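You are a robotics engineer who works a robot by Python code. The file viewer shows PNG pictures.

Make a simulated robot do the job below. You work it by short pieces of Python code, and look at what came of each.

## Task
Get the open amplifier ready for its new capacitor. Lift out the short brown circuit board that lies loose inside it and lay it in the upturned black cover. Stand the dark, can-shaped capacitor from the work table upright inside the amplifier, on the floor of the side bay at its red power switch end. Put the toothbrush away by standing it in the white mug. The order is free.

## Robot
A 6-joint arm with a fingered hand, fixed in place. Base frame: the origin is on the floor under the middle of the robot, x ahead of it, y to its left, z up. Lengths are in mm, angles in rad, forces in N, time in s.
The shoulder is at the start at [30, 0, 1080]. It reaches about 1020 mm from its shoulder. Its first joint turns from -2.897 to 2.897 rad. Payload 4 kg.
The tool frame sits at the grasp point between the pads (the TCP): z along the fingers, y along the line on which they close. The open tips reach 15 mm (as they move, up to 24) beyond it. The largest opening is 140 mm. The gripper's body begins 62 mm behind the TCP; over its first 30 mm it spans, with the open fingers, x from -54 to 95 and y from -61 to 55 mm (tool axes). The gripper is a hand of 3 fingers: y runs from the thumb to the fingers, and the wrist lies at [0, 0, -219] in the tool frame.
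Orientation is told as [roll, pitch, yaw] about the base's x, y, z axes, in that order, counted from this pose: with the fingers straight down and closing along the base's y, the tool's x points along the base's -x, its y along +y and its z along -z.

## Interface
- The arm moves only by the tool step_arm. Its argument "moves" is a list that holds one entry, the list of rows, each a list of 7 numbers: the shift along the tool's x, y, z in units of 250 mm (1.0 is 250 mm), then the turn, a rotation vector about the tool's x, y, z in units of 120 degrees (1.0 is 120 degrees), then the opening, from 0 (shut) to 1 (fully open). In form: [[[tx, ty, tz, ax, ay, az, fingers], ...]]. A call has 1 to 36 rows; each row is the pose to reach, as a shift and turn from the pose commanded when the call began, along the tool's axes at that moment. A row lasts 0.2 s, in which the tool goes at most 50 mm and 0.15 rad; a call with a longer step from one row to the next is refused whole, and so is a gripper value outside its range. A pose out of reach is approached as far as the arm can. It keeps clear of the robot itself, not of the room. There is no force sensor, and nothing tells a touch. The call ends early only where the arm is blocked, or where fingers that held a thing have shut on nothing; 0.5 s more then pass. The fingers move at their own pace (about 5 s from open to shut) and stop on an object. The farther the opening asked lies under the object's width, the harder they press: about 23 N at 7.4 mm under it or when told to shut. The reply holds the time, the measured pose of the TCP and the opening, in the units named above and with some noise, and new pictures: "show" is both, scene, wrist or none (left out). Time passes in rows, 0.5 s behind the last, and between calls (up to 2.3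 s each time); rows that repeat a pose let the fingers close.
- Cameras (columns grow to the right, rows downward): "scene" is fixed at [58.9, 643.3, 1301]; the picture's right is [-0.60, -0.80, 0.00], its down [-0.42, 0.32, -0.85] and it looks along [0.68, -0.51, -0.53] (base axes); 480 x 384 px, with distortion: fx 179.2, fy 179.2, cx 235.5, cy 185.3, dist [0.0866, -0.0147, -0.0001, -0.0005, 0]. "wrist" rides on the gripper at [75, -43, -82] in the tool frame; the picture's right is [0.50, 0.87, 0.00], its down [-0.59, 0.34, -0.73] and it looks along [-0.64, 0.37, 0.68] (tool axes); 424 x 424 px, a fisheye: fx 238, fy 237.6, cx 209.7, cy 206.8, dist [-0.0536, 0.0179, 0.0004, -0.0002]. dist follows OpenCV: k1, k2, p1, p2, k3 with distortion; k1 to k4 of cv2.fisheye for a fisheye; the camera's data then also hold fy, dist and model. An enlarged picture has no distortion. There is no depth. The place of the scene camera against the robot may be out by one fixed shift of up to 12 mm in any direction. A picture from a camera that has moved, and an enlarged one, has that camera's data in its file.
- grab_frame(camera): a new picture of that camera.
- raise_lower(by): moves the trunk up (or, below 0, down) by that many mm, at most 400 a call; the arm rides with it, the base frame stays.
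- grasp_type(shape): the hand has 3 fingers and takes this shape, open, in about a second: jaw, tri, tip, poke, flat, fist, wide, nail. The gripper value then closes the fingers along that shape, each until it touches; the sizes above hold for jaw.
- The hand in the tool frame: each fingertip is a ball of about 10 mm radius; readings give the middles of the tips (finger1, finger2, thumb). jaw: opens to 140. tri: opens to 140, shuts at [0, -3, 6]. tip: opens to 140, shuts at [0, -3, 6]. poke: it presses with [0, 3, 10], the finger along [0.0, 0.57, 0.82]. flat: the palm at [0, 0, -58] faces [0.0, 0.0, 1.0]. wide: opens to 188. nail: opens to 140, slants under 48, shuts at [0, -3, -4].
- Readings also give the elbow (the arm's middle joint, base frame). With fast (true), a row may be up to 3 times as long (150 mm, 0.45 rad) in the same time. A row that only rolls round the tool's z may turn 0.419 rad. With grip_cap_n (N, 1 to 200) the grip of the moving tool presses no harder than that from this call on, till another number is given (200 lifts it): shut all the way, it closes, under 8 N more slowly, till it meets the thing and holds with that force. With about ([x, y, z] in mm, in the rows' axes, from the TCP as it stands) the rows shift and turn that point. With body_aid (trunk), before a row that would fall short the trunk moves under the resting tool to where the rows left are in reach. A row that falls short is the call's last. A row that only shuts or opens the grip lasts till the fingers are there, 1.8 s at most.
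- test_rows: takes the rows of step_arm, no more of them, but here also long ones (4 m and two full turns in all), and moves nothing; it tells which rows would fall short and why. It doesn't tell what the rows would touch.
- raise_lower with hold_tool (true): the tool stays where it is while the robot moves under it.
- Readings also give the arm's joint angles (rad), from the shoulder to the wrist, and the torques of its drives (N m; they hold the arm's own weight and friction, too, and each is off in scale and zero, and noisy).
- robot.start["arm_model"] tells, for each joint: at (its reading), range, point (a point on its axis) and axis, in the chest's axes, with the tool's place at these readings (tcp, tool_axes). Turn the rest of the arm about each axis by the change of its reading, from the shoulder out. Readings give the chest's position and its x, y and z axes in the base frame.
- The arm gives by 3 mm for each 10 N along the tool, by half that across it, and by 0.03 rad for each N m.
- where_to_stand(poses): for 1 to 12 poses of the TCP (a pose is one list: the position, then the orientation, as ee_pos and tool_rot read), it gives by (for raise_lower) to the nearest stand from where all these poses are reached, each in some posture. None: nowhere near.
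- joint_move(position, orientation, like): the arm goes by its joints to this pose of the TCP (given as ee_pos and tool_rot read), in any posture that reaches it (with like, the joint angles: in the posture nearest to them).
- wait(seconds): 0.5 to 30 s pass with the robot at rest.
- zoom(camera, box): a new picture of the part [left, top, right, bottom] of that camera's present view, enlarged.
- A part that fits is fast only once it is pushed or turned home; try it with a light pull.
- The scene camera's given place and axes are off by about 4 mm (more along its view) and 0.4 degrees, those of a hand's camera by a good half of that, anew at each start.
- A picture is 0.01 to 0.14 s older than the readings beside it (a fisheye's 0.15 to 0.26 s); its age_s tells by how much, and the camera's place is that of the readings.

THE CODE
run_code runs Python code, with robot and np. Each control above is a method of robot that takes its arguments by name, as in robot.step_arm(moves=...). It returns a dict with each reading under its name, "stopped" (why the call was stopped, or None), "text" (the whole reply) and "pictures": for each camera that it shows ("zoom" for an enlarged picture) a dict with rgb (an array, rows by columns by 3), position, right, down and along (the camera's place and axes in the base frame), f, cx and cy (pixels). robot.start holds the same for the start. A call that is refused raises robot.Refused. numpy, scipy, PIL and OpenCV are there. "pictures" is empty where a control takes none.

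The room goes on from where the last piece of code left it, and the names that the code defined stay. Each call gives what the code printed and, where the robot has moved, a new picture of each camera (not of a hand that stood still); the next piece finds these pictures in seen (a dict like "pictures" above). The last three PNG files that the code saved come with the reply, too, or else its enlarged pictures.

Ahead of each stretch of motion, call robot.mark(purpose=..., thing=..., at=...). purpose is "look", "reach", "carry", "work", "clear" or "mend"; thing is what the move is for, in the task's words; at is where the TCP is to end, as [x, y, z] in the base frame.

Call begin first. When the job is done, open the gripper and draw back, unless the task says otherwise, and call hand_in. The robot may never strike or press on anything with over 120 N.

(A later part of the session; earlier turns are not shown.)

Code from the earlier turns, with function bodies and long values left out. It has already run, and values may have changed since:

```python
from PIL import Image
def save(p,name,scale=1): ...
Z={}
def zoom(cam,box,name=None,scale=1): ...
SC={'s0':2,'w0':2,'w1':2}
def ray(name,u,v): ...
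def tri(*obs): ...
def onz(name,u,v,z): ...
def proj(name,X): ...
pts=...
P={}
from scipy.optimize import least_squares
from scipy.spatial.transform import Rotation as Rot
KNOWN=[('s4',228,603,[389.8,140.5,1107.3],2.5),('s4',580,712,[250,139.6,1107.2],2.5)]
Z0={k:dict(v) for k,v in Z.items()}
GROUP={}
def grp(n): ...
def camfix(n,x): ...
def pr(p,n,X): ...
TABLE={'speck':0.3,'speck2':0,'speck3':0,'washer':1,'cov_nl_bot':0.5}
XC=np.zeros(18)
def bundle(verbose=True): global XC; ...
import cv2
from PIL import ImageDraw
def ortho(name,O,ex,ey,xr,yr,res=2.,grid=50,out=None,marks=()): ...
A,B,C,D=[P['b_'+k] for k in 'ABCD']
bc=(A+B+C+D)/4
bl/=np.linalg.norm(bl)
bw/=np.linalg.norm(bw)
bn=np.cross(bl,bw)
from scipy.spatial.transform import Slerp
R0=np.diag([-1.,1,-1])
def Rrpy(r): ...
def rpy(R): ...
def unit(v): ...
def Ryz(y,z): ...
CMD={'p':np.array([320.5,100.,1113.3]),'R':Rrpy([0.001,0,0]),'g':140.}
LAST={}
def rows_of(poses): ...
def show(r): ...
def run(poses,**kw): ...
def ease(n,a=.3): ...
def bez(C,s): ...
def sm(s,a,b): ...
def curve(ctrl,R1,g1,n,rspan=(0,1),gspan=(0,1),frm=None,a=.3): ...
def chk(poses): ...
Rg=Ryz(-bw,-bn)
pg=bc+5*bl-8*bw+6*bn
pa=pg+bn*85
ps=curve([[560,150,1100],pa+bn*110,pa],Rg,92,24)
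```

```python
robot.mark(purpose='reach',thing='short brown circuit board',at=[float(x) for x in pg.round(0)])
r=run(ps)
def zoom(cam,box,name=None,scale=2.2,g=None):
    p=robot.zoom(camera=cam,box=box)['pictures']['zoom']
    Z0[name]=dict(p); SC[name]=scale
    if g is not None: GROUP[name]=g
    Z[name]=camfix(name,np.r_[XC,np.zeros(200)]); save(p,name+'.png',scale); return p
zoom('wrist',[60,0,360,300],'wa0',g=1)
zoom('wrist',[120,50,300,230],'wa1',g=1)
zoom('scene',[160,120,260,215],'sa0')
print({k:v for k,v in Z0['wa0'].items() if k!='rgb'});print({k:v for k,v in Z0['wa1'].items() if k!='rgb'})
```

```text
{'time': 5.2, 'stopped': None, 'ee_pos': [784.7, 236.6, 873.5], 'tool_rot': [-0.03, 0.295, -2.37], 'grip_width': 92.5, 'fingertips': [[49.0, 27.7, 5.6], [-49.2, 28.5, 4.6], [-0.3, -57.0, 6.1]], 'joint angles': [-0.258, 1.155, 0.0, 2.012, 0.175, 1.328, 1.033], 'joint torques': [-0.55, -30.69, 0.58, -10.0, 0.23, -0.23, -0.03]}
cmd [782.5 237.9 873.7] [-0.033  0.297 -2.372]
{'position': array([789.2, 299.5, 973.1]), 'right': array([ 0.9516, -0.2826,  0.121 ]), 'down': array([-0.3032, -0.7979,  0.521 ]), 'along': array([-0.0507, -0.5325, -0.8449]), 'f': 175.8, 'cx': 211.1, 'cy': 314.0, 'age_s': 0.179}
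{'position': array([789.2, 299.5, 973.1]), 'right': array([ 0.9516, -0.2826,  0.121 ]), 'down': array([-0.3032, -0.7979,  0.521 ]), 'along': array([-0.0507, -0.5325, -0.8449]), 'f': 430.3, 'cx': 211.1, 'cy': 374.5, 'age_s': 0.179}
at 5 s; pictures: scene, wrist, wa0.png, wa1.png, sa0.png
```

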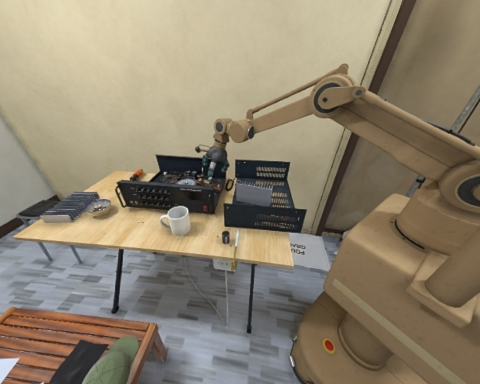

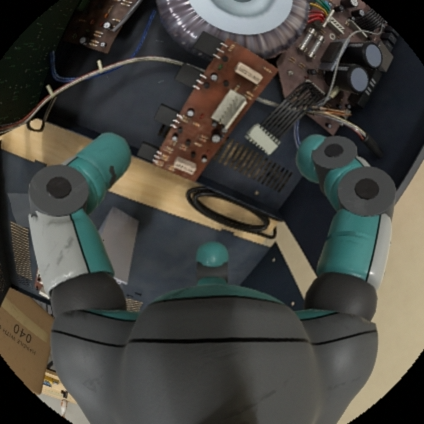

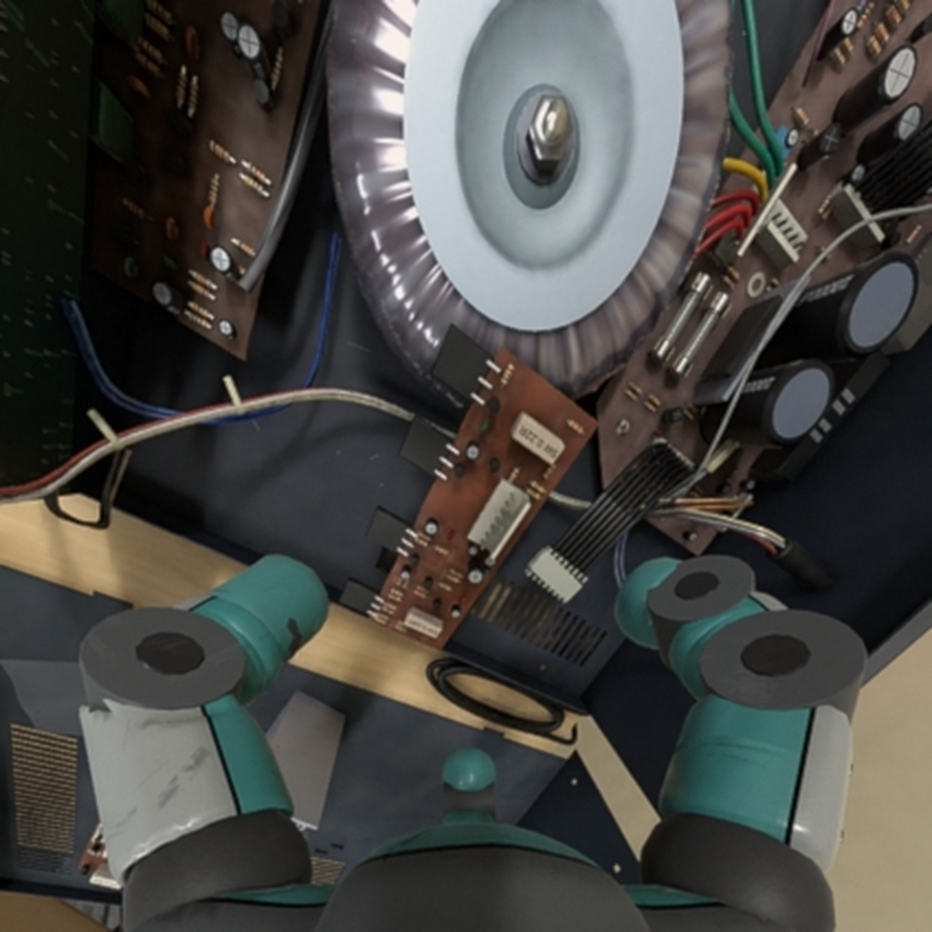

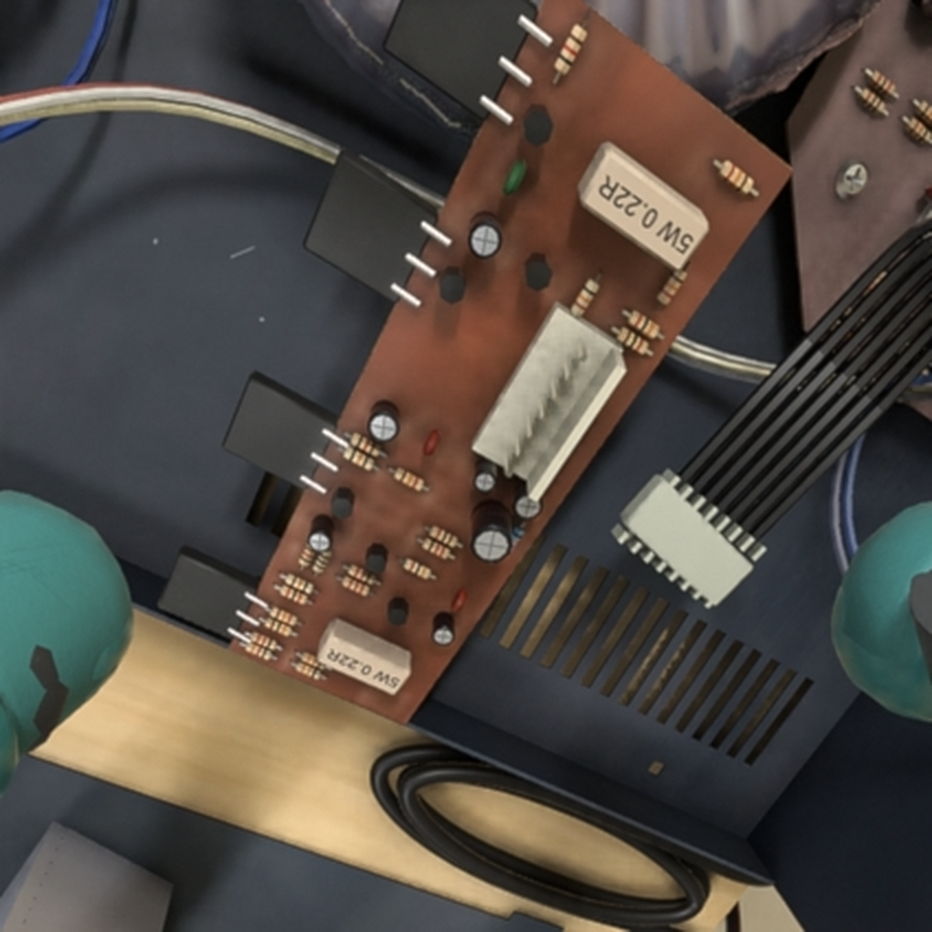

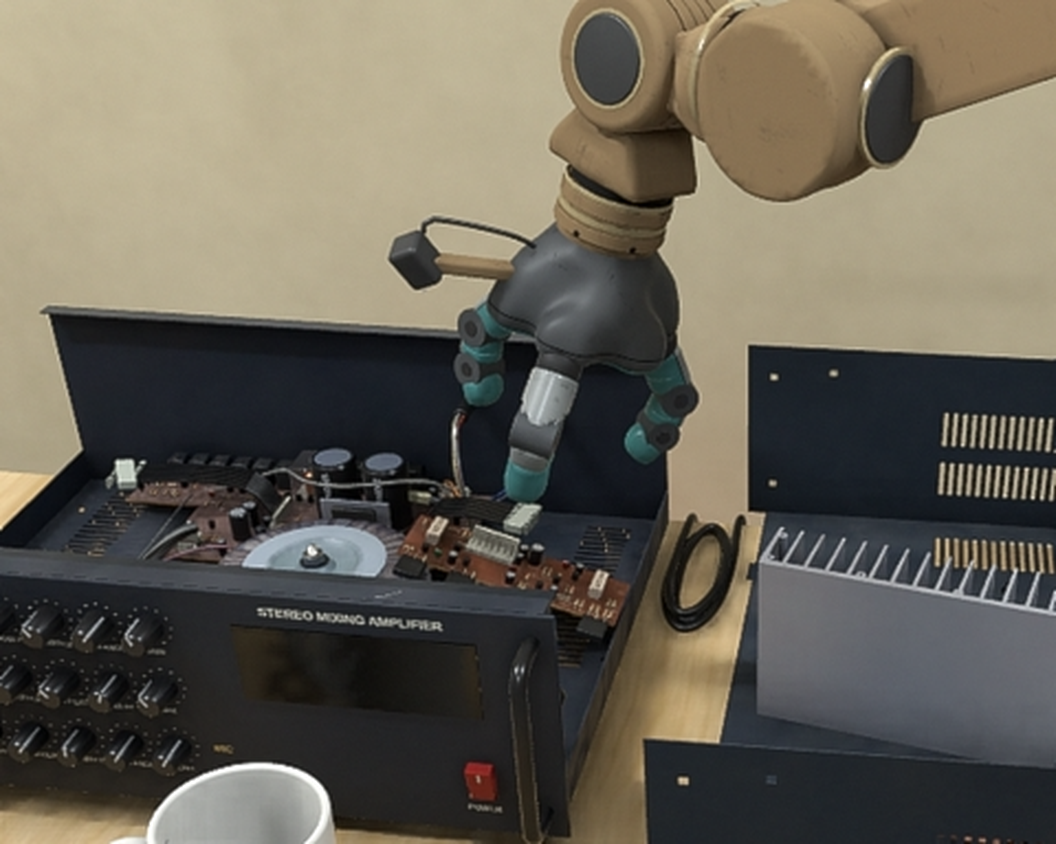

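```python
pts['b_A'].append(('wa1',406,723)); pts['b_B'].append(('wa1',229,646)); pts['b_C'].append(('wa1',792,171)); pts['b_D'].append(('wa0',502,346))
pts['res1'].append(('wa1',364,667)); pts['res2'].append(('wa1',643,213)); pts['bcap'].append(('wa1',491,544))
pts['cap1'].append(('wa0',884,303)); pts['cap2'].append(('wa0',802,404)); pts['cov_hole'].append(('wa0',574,781))
pts['conn']=[('s1',590,368),('w2',238,522),('wa1',688,536)]
pts['ec1']=[('w2',449,463),('wa1',383,427),('s1',570,459)]
pts['ec2']=[('w2',485,567),('wa1',485,240),('s1',485,429)]
pts['ec3']=[('w2',295,377),('wa1',443,635),('s1',672,448)]
pts['fl1']=[('w2',647,291),('wa1',262,319)]
pts['fl2']=[('w2',625,326),('wa1',155,241)]
pts['fl3']=[('w2',599,315),('wa1',242,252)]
pts['screwm']=[('w2',336,543),('wa1',851,180)]
pts['pcbc']=[('w2',36,534),('wa0',699,555)]
pts['t2a']=[('w2',533,416),('wa1',253,373)]
pts['t3a']=[('w2',572,532),('wa1',341,150)]
del pts['cov_nl_bot']; del TABLE['cov_nl_bot']
for k in ['fl1','fl2','fl3','screwm','pcbc','t2a','t3a','conn','ec1','ec2','ec3','b_A','b_B','b_C','b_D']: print(k,tri(*pts[k]))
print(tri(('w2',561,298),('wa1',262,319)))
def pose(r): return np.array(r['ee_pos']),Rrpy(r['tool_rot'])
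def tips(r):
    p,R=pose(r); return p+np.array(r['fingertips'])@R.T
print([proj('sa0',t) for t in tips(r)]); print([proj('wa0',t) for t in tips(r)])
for i in range(4):
    q=robot.grab_frame(camera='wrist'); print(q.get('ee_pos'),q.get('tool_rot'),q['pictures']['wrist']['position'],q['text'][:100])
```

```text
fl1 (array([763.1, 303.6, 729.7]), [14.6, 14.6])
fl2 (array([756.2, 310.1, 745. ]), [0.0, 0.0])
fl3 (array([769.9, 305.9, 733.1]), [2.4, 2.4])
screwm (array([895. , 281.8, 746.9]), [1.8, 1.8])
pcbc (array([938.7, 201.8, 745.7]), [1.3, 1.3])
t2a (array([767.7, 287. , 776.9]), [2.3, 2.3])
t3a (array([794.7, 313.4, 789.3]), [2.1, 2.1])
conn (array([836.9, 232.2, 790.7]), [4.2, 2.5, 3.3])
ec1 (array([786.1, 270.7, 787.1]), [3.1, 2.6, 3.0])
ec2 (array([810.5, 294.2, 798.4]), [3.1, 2.6, 2.8])
ec3 (array([784.7, 224.6, 776. ]), [2.9, 2.5, 3.3])
b_A (array([769. , 199.6, 760.4]), [3.4, 3.3, 2.6])
b_B (array([736.5, 231.9, 760.5]), [3.6, 3.3, 2.7])
b_C (array([858.7, 289.1, 801.2]), [2.5, 2.4, 2.5])
b_D (array([827.4, 321.1, 802.2]), [2.8, 3.3, 2.9])
(array([768.9, 293.1, 733. ]), [2.6, 2.6])
[array([477.06701779, 390.00915384]), array([636.8641219 , 443.01525405]), array([519.38975003, 484.5924578 ])]
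[array([654.04479755, 606.49622392]), array([467.26661358, 776.67771094]), array([281.27935532, 605.17768339])]
None None [789.2 299.5 973.1] taken
None None [789.2 299.5 973.1] taken
None None [789.2 299.5 973.1] taken
None None [789.2 299.5 973.1] taken
at 5 s; pictures: none, as the robot has not moved
```

```python
pts['fl1']=[('w2',561,298),('wa1',262,319)]; pts['fl2']=[('w2',647,291),('wa1',155,241)]
T=tips(r)
KNOWN=[('s4',228,603,[389.8,140.5,1107.3],2.5),('s4',580,712,[250,139.6,1107.2],2.5),('sa0',481,387,T[0],2.5),('sa0',644,444,T[1],2.5),('sa0',526,482,T[2],2.5)]
bundle()
A,B,C,D=[P['b_'+k] for k in 'ABCD']
bc=(A+B+C+D)/4; bl=unit(C+D-A-B); bw=(B+D-A-C); bw=unit(bw-bl*(bw@bl)); bn=np.cross(bl,bw)
print(bc,bl,bw,bn,np.linalg.norm(C-A),np.linalg.norm(B-A), XC[12:].round(4))
def inb(X): return ((np.array(X)-bc)@np.array([bl,bw,bn]).T).round(1)
for k in ['conn','t2a','t3a','res1','res2','bcap','ec3','cap2','bolt','b_A','b_B','b_C','b_D']: print(k,inb(P[k]))
print('tips',inb(T))
zoom('wrist',[120,10,350,240],'wa2',g=1)
ortho('wa2',bc,bl,bw,(-90,90),(-80,70),5,10,'o1.png')
ortho('s1',bc,bl,bw,(-90,90),(-80,70),5,10,'o2.png')
ortho('w2',bc,bl,bw,(-90,90),(-80,70),5,10,'o3.png')
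```

```text
washer [442.  377.  722.8] [1.4, 1.2]
speck [541.2 449.5 722.3] [0.6, 0.7]
speck2 [364.4 338.1 722.4] [1.0, 0.8]
speck3 [423.9 404.6 722.3] [0.8, 0.8]
chip [510.  393.7 723.5] [0.8, 0.7]
cap_top [469.4 380.3 768. ] [0.7, 0.7]
pin1 [474.4 381.8 773.7] [1.4, 1.3]
pin2 [464.9 379.4 773.5] [0.5, 0.5]
tb_end [485.5 306.1 726.6] [2.5, 2.1]
tb_join [423.1 366.4 728.4] [1.9, 1.7]
tb_tip [353.2 435.  727.2] [2.9, 3.0]
mugrim [638.9 494.2 815.5] [0.1, 0.1]
b_A [769.6 199.9 758.4] [1.8, 1.5, 0.6]
b_B [737.  232.7 759.1] [1.7, 0.8, 0.6]
b_C [862.1 289.8 797.7] [0.4, 0.8, 0.4]
b_D [829.8 322.3 799.3] [1.3, 1.1, 0.7]
res1 [766.5 223.5 773.3] [2.4, 1.1, 1.5]
res2 [836.2 291.6 802.4] [3.4, 1.6, 1.3]
bolt [853.7 363.5 804.5] [1.9, 1.3]
cap1 [980.8 295.7 787.9] [2.4, 1.3, 1.7]
cap2 [952.7 271.3 789. ] [0.2, 0.3, 0.2]
bcap [800.5 244.9 787.4] [1.2, 0.6, 0.2]
switch [649.7 369.5 778.4] [0.5, 0.4]
hs_a [511.5  89.4 830.1] [2.8, 2.5]
hs_b [536.   56.9 826.6] [0.6, 0.5]
hs_c [657.5 186.4 826.2] [0.6, 0.6]
hs_d [678.7 153.1 827.1] [0.4, 0.4]
cov_nl_top [540.1 340.3 852. ] [1.7, 0.8]
cov_hole [838.1  34.5 743.6] [1.0, 0.7, 1.0]
amp_bk_top [855.  111.9 865.6] [0.3, 0.4]
amp_fr_bot [623.  336.  731.7] [0.6, 0.5]
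scratch [686.  383.4 870.6] [1.3, 1.0]
conn [839.4 232.6 786.6] [6.1, 2.3, 4.1]
ec1 [787.2 271.4 785.1] [0.4, 0.1, 0.6]
ec2 [812.1 294.9 796.2] [0.5, 0.4, 0.7]
ec3 [785.7 225.  774.4] [0.9, 0.3, 1.6]
fl1 [768.4 292.2 732.6] [1.6, 1.0]
fl2 [753. 312. 733.] [0.3, 0.2]
fl3 [769.4 305.1 732.9] [0.7, 0.4]
screwm [896.4 280.8 744.5] [0.6, 0.4]
pcbc [940.8 199.6 742.7] [0.0, 0.0]
t2a [767.2 286.2 776.7] [0.1, 0.1]
t3a [794.4 312.7 789.2] [0.8, 0.4]
cam [ 3.5167 -0.1072 -1.0083 -0.014   0.003  -0.     -0.9903 -1.6053 -2.1357 -0.0029 -0.0018 -0.002 ] table 722.1282952595246
[799.625 261.175 778.625] [0.68640652 0.66492158 0.29449173] [-0.70135765  0.71231986  0.02641707] [-0.19220703 -0.22467688  0.95528883] 134.843427722674 46.25029729634179 [-0.0309 -0.0354 -0.0309 -0.0003  0.     -0.0007 -0.0105 -0.0004  0.0335 -0.0001 -0.0003  0.0004]
conn [ 10.7 -48.    6.4]
t2a [-6.2 40.5 -1.2]
t3a [33.8 40.6 -0.5]
res1 [-49.4  -3.7   9.7]
res2 [52.3 -3.4  8.8]
bcap [ -7.6 -12.   11.9]
ec3 [-34.9 -16.1   6.8]
cap2 [114.9 -99.9 -21.8]
bolt [112.8  35.6  -8.7]
b_A [-67.3 -23.1   0.2]
b_B [-67.7  23.1  -0.2]
b_C [ 67.5 -22.9  -0.2]
b_D [67.4 22.9  0.2]
tips [[ 50.4 -32.1  93.1]
 [-47.8 -33.1  94.5]
 [  0.9  52.5  93.1]]
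at 5 s; pictures: o1.png, o2.png, o3.png
```

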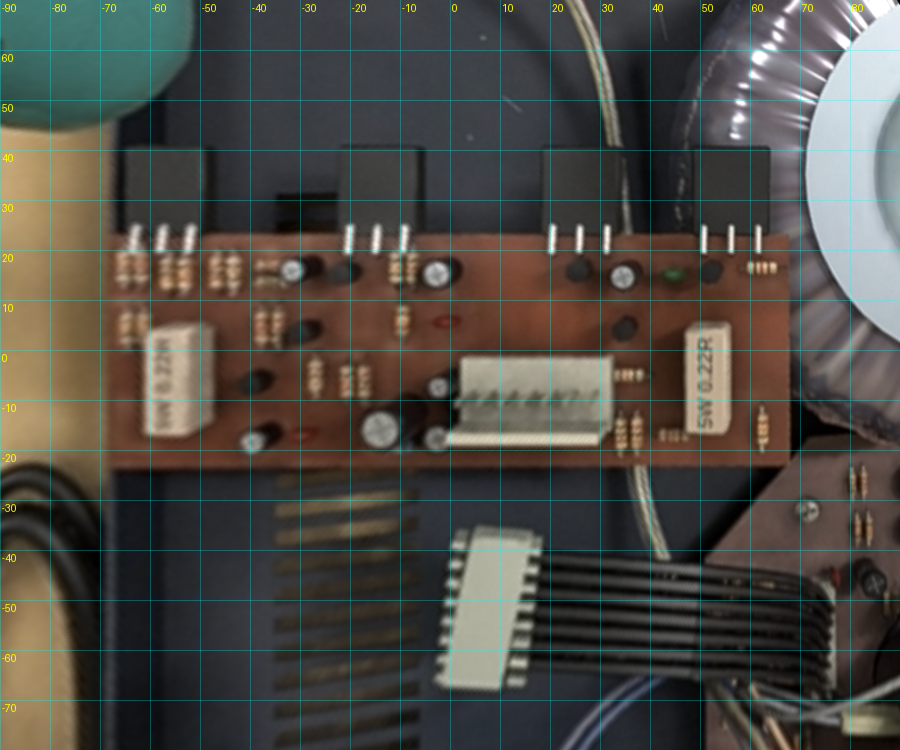

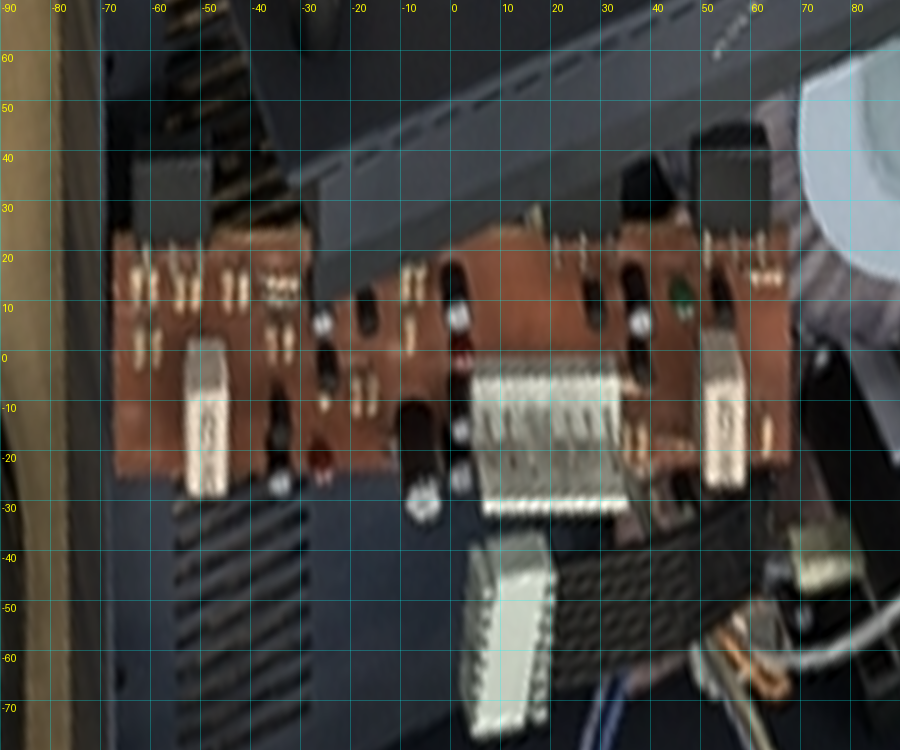

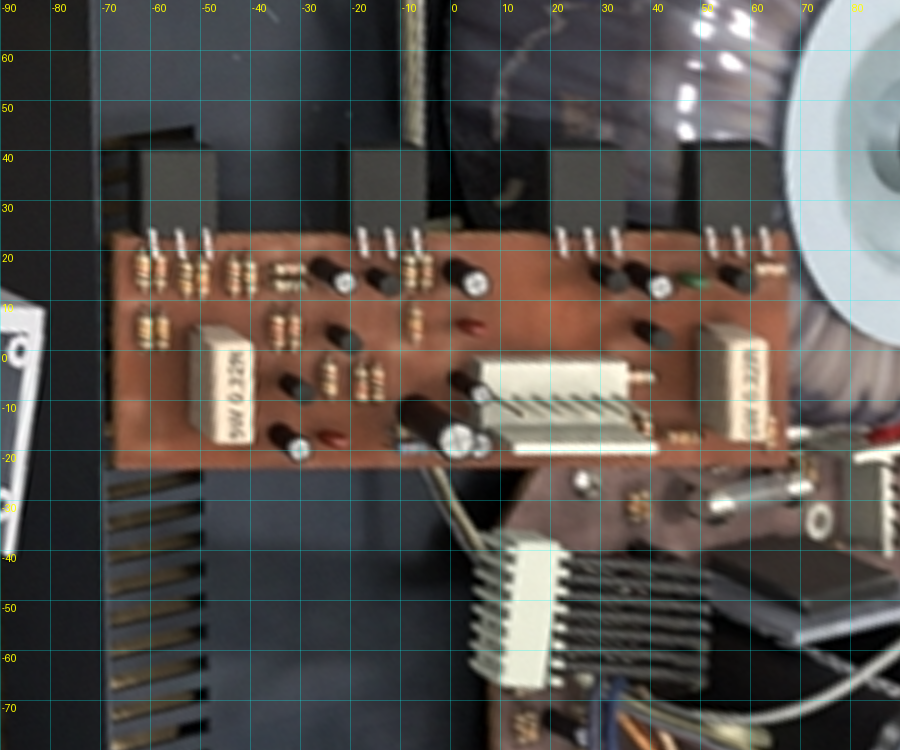

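```python
def sync():
    p,R=pose(LAST['r']); print('offset',(p-CMD['p']).round(1)); CMD['p']=p
sync()
Rg=Ryz(-bw,-bn)
def bp(l,w,n): return bc+l*bl+w*bw+(n+6)*bn   # TCP for tip centres at height n
robot.mark(purpose='reach',thing='short brown circuit board',at=[float(x) for x in bp(6,-11,-1.5).round(0)])
ps=curve([bp(6,-8.5,50),bp(6,-8.5,20)],Rg,92,6)
r=run(ps); print(inb(tips(r)))
zoom('wrist',[70,20,370,320],'wb0',g=2)
zoom('scene',[180,155,240,203],'sb0')
ortho('wb0',bc,bl,bw,(-90,90),(-80,70),5,10,'o1.png')
print([proj('sb0',t) for t in tips(r)]); print([proj('wb0',t) for t in tips(r)])
for k in ['b_A','b_B','b_C','b_D','ec1','ec2','ec3','bcap','fl1','fl2','t2a','t3a']: print(k,proj('wb0',P[k]).round(0))
```

```text
offset [ 2.2 -1.3 -0.2]
{'time': 6.9, 'stopped': None, 'ee_pos': [803.4, 255.6, 803.9], 'tool_rot': [-0.03, 0.295, -2.369], 'grip_width': 92.5, 'fingertips': [[49.0, 27.7, 5.6], [-49.2, 28.5, 4.6], [-0.3, -57.0, 6.1]], 'joint angles': [-0.276, 1.36, 0.0, 2.011, 0.169, 1.326, 1.051], 'joint torques': [-0.91, -31.59, 0.59, -10.32, 0.25, -0.3, 0.06]}
cmd [804.7 253.3 805. ] [-0.028  0.299 -2.372]
[[ 55.4 -33.5  18.8]
 [-42.8 -34.6  20.2]
 [  5.8  51.1  18.8]]
[array([382.66620017, 354.07187621]), array([682.66475262, 451.95958435]), array([457.3406647 , 546.18845145])]
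[array([624.72134642, 533.61026039]), array([420.07939482, 721.72752932]), array([215.86667019, 534.07014976])]
b_A [370. 700.]
b_B [266. 667.]
b_C [610. 433.]
b_D [452. 318.]
ec1 [347. 572.]
ec2 [407. 477.]
ec3 [389. 668.]
bcap [415. 633.]
fl1 [282. 483.]
fl2 [216. 442.]
t2a [266. 539.]
t3a [311. 420.]
at 7 s; pictures: scene, wrist, wb0.png, sb0.png, o1.png
```

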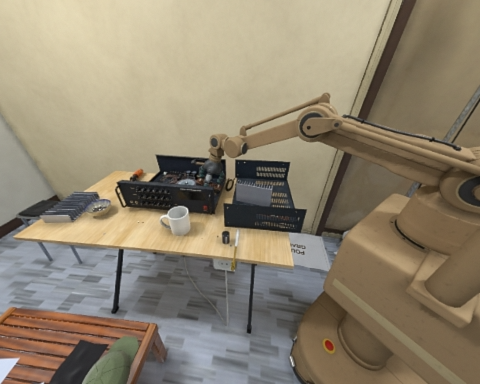

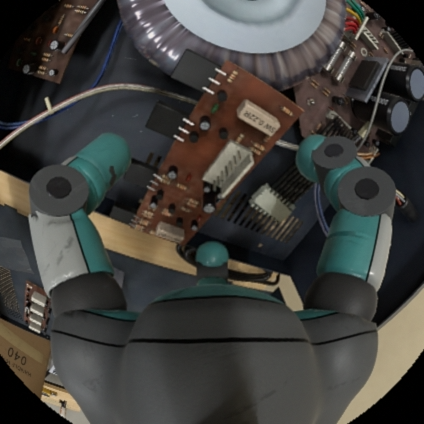

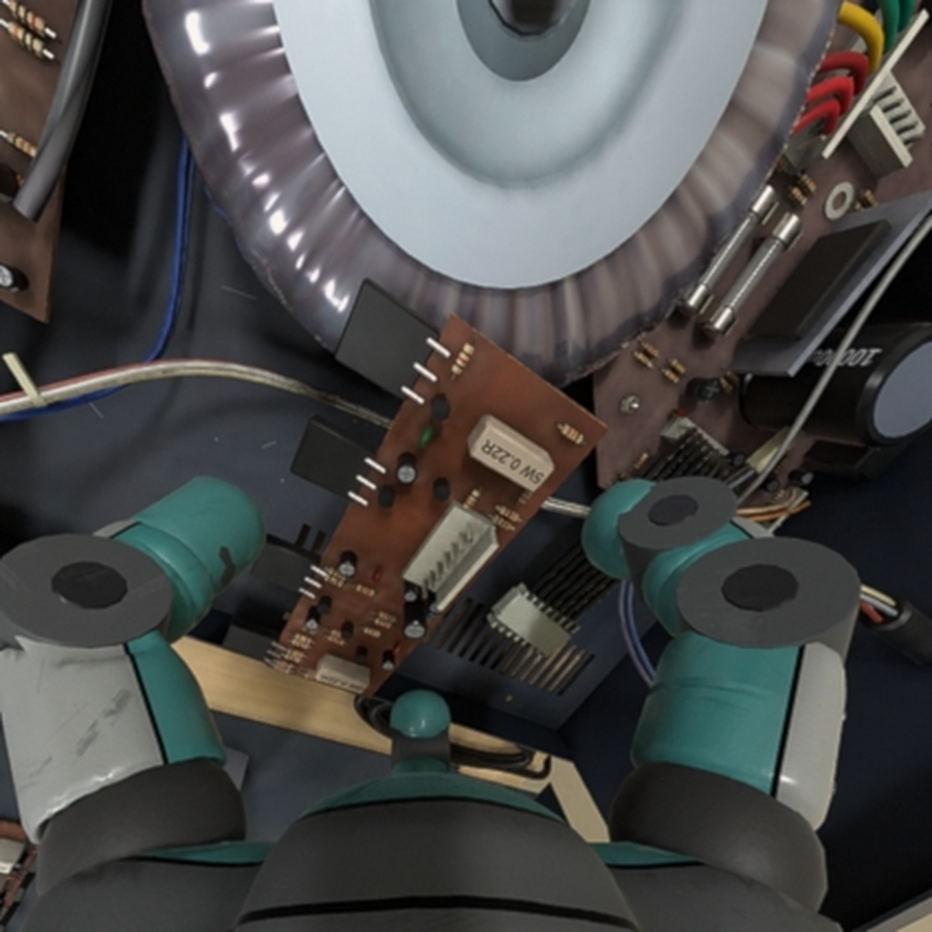

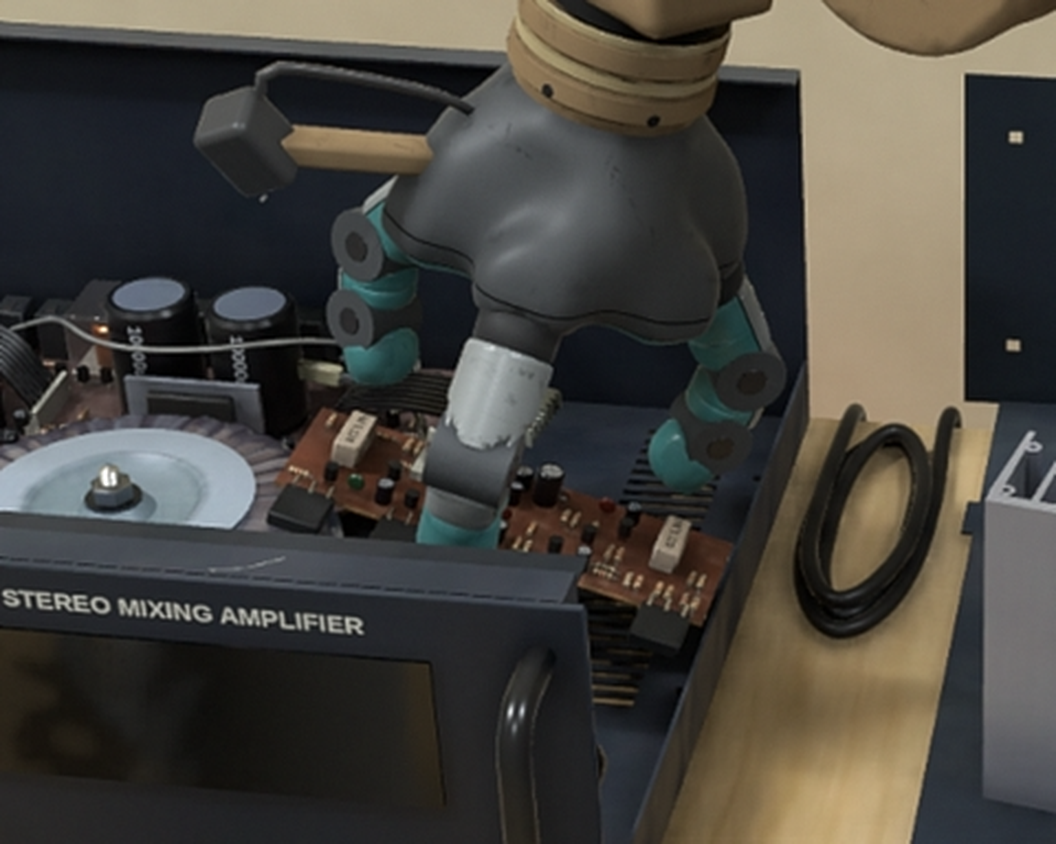

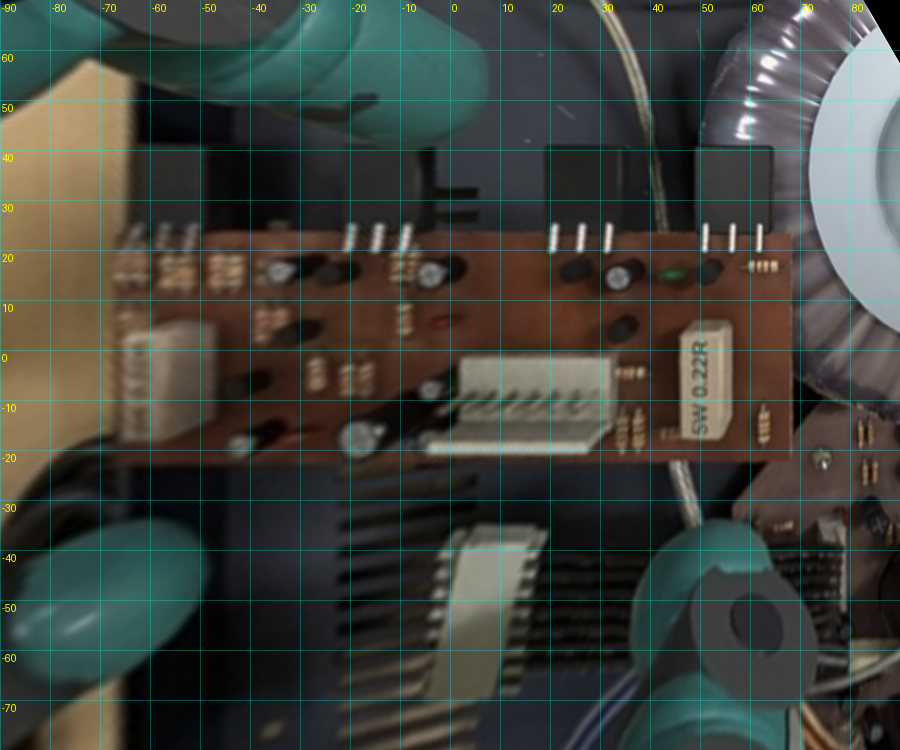

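```python
sync()
ps=[(bp(6,-8,15),Rg,92),(bp(6,-8,8),Rg,92),(bp(6,-8,2),Rg,92),(bp(6,-8,-1.3),Rg,92)]
r=run(ps); print(inb(tips(r)))
zoom('wrist',[70,20,370,320],'wc0',g=3)
zoom('scene',[180,155,240,203],'sc0')
ortho('wc0',bc,bl,bw,(-90,90),(-80,70),5,10,'o1.png')
```

```text
offset [-1.3  2.3 -1.1]
{'time': 8.2, 'stopped': None, 'ee_pos': [808.9, 257.4, 784.5], 'tool_rot': [-0.03, 0.295, -2.369], 'grip_width': 92.5, 'fingertips': [[49.0, 27.7, 5.6], [-49.2, 28.5, 4.6], [-0.3, -57.0, 6.1]], 'joint angles': [-0.276, 1.419, 0.0, 2.0, 0.169, 1.325, 1.051], 'joint torques': [-0.53, -32.21, 0.59, -10.16, 0.28, -0.18, -0.01]}
cmd [808.5 258.4 784.7] [-0.028  0.299 -2.372]
[[ 54.6 -36.6  -1.2]
 [-43.6 -37.7   0.2]
 [  5.1  48.   -1.2]]
at 8 s; pictures: scene, wrist, wc0.png, sc0.png, o1.png
```

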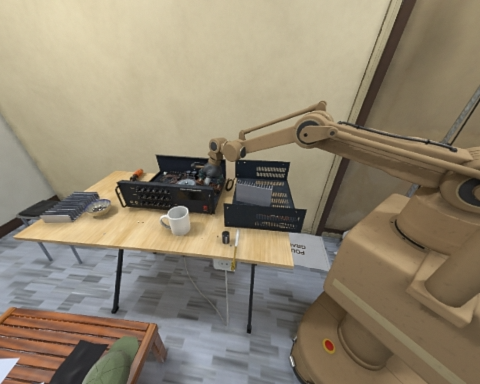

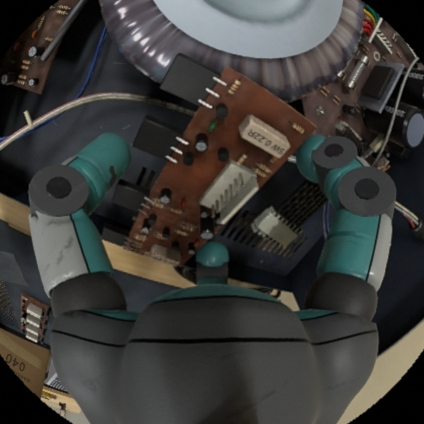

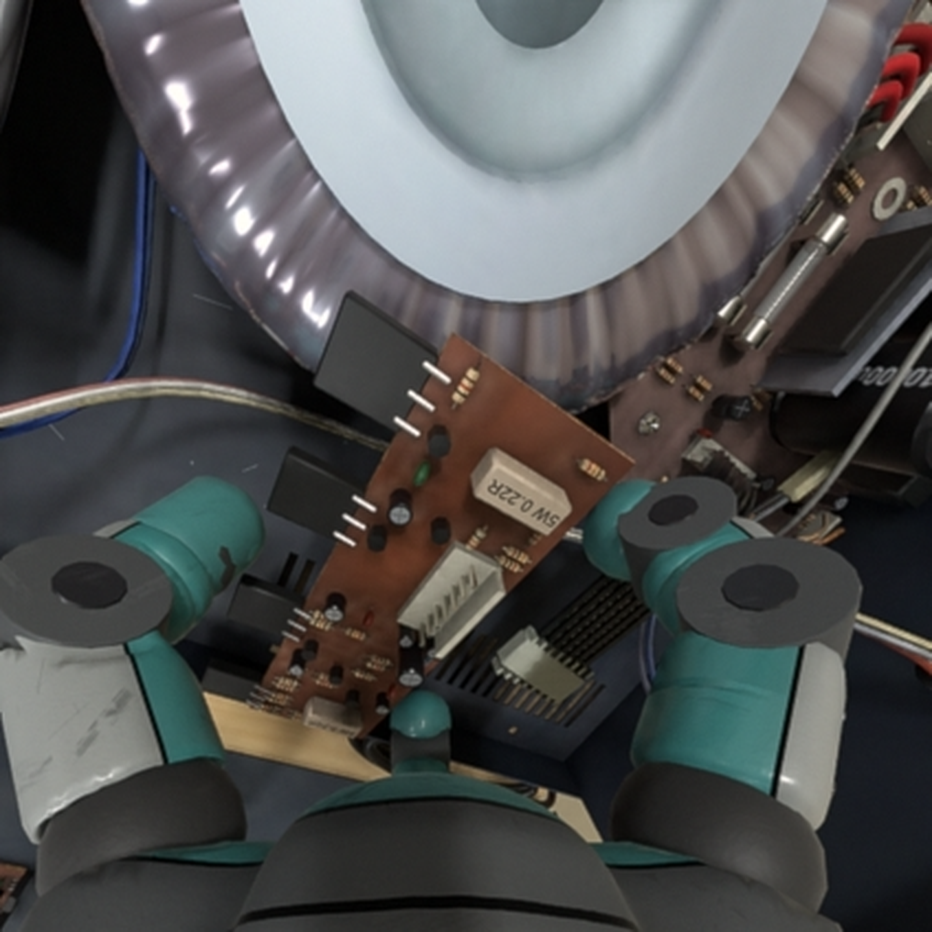

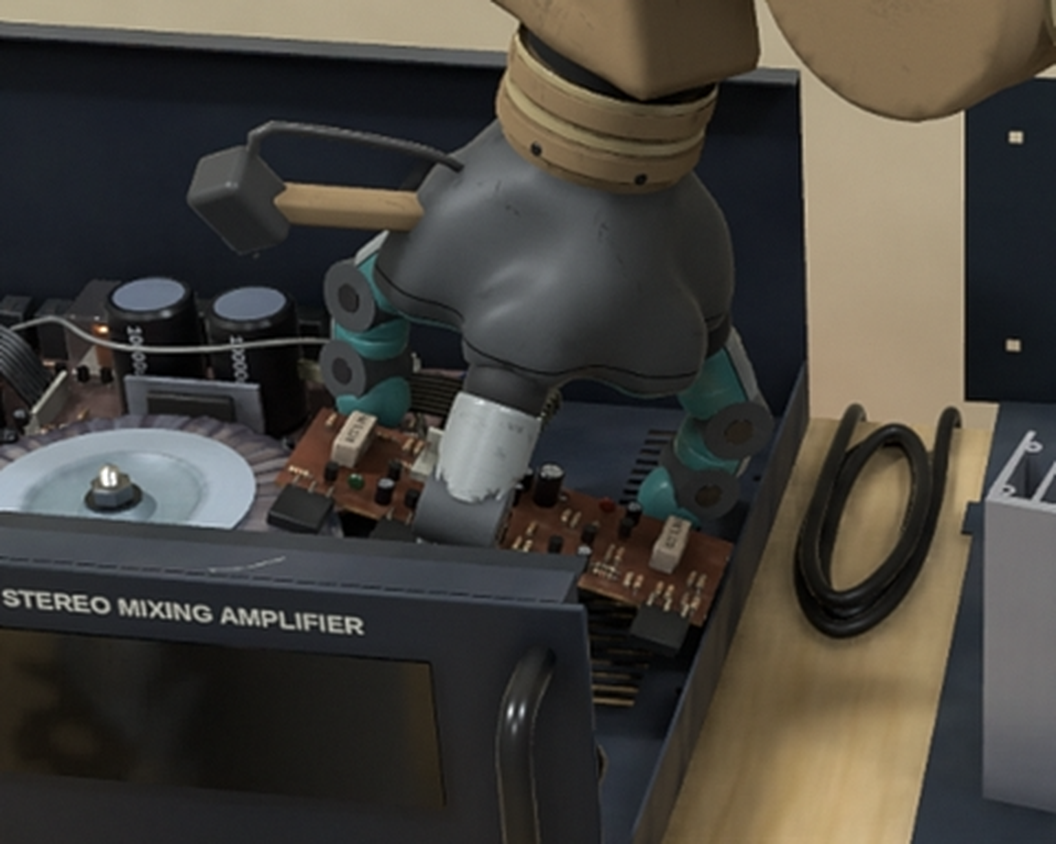

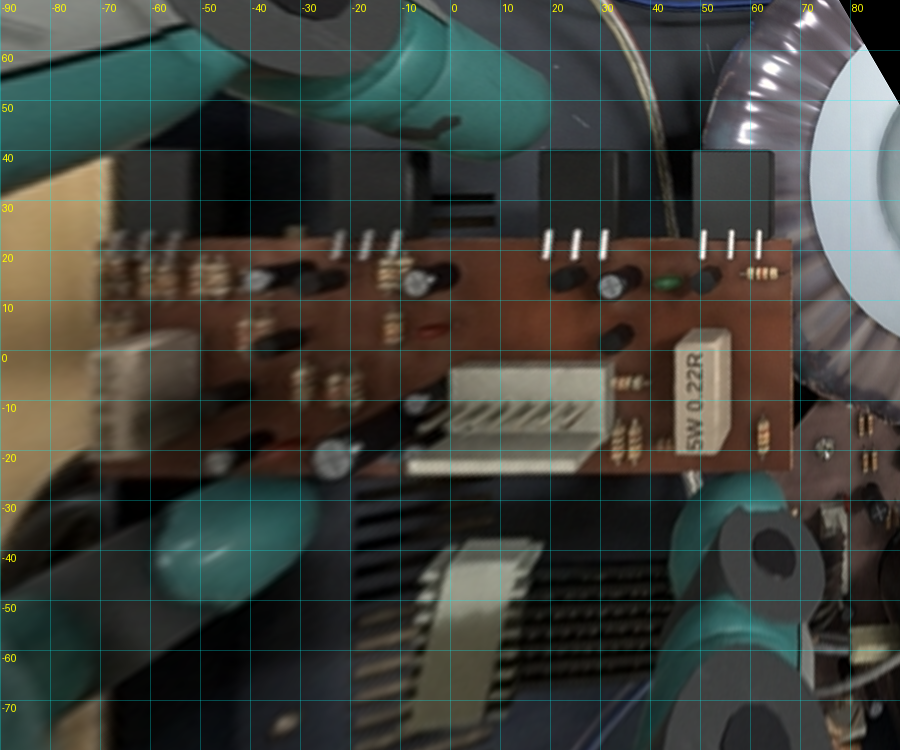

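```python
zoom('wrist',[120,40,340,280],'wc1',g=3)
zoom('scene',[196,174,226,198],'sc1')
for n in ['wa0','wb0','wc0','wc1']: print(n,Z0[n]['position'],Z0[n]['along'])
p_,R_=pose(r); print(R_.T@(Z0['wc0']['position']-p_))
for k in ['b_A','b_B','b_C','b_D','ec1','ec2','ec3','bcap','fl1','fl2','t2a','t3a','screwm']: print(k,proj('wc1',P[k]).round(0))
print([proj('wc1',t).round() for t in tips(r)]);print([proj('sc1',t).round() for t in tips(r)])
```

```text
wa0 [789.2 299.5 973.1] [-0.0507 -0.5325 -0.8449]
wb0 [808.9 318.2 903.3] [-0.049  -0.5327 -0.8449]
wc0 [814.  320.5 885.6] [-0.0496 -0.5344 -0.8438]
wc1 [814.  320.5 885.6] [-0.0496 -0.5344 -0.8438]
[ 75.02901367 -44.09322307 -81.57980625]
b_A [281. 857.]
b_B [105. 807.]
b_C [698. 434.]
b_D [414. 235.]
ec1 [234. 666.]
ec2 [335. 512.]
ec3 [311. 814.]
bcap [354. 765.]
fl1 [130. 499.]
fl2 [ 15. 433.]
t2a [ 94. 607.]
t3a [163. 412.]
screwm [722. 373.]
[array([688., 542.]), array([374., 831.]), array([ 63., 542.])]
[array([194., 135.]), array([786., 328.]), array([340., 521.])]
at 8 s; pictures: wc1.png, sc1.png
```

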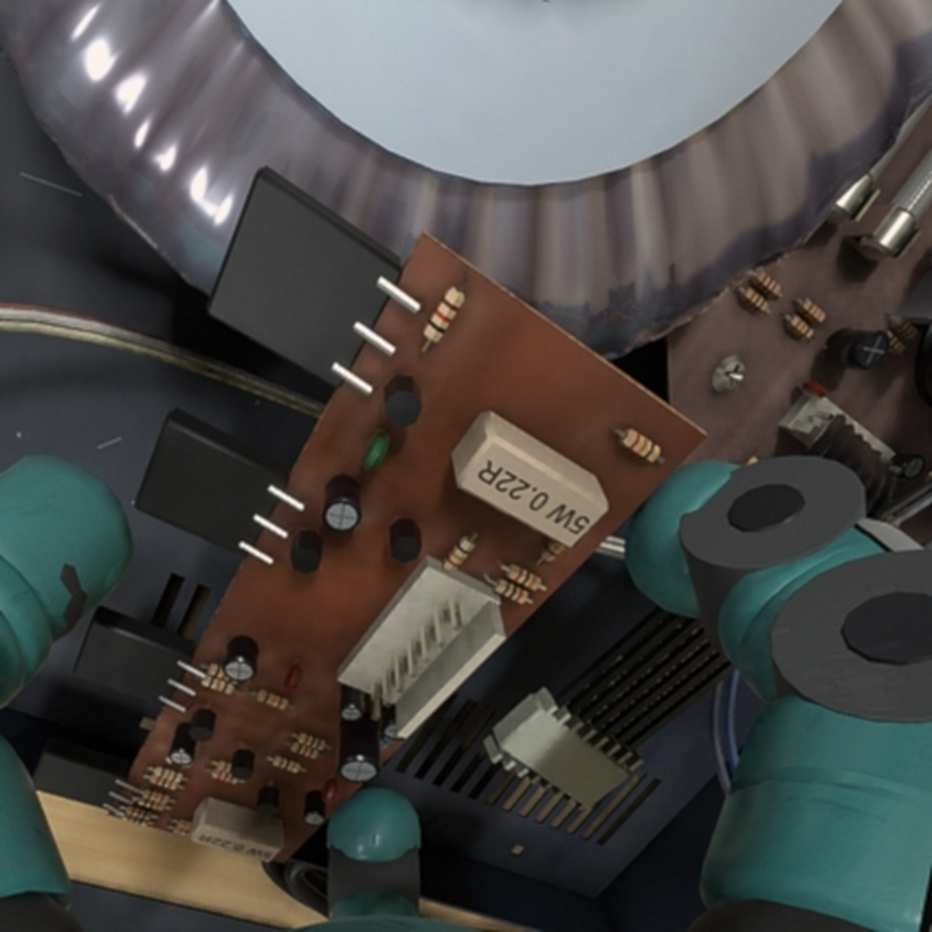

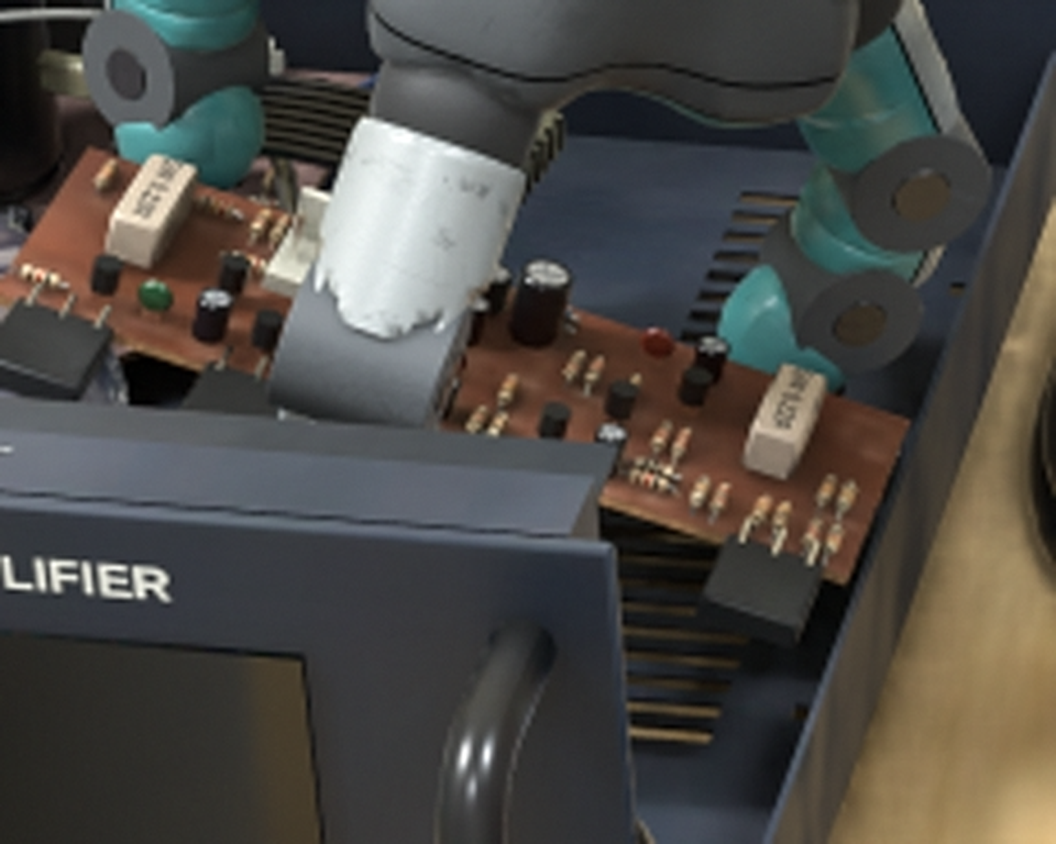

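```python
ps=[(bp(6,-8.5,-1.2),Rg,86),(bp(6,-9.3,-1.1),Rg,80),(bp(6,-10.1,-1),Rg,75),(bp(6,-10.8,-1),Rg,70),(bp(6,-10.8,-1),Rg,55)]
r=run(ps,grip_cap_n=10); print(inb(tips(r))); print(r['text'])
zoom('wrist',[100,40,340,280],'wd1',g=4)
zoom('scene',[188,168,232,203],'sd1')
ortho('wd1',bc,bl,bw,(-90,90),(-80,70),5,10,'o1.png')
```

```text
{'time': 12.0, 'stopped': None, 'ee_pos': [808.5, 256.1, 787.0], 'tool_rot': [-0.03, 0.295, -2.369], 'grip_width': 62.5, 'fingertips': [[32.1, 18.2, 4.2], [-32.2, 19.2, 3.8], [0.3, -43.4, 5.8]], 'joint angles': [-0.274, 1.424, 0.0, 1.993, 0.171, 1.326, 1.047], 'joint torques': [-0.79, -31.92, 0.71, -10.8, 0.28, -0.18, 0.04]}
cmd [810.4 256.3 784.9] [-0.028  0.299 -2.372]
[[ 37.3 -27.7   3. ]
 [-27.  -28.9   3.7]
 [  5.3  33.8   1.8]]
time: 12.0
ee_pos: [808.5, 256.1, 787.0]
tool_rot: [-0.03, 0.295, -2.369]
grip_width: 62.5
shape: jaw
fingertips: [[32.1, 18.2, 4.2], [-32.2, 19.2, 3.8], [0.3, -43.4, 5.8]]
joint angles: [-0.274, 1.424, 0.0, 1.993, 0.171, 1.326, 1.047]
joint torques: [-0.79, -31.92, 0.71, -10.8, 0.28, -0.18, 0.04]
elbow: [377.2, 96.6, 1134.7]
joints allow a turn about the tool's z of: [1.92, -4.014]
trunk travel left (down, up): [-80.0, 510.0]
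chest position: [0.5, 0.4, 1079.6]
chest axes: [[1.0, 0.0, -0.0004], [0.0, 1.0, -0.0002], [0.0004, 0.0002, 1.0]]
at 12 s; pictures: scene, wrist, wd1.png, sd1.png, o1.png
```

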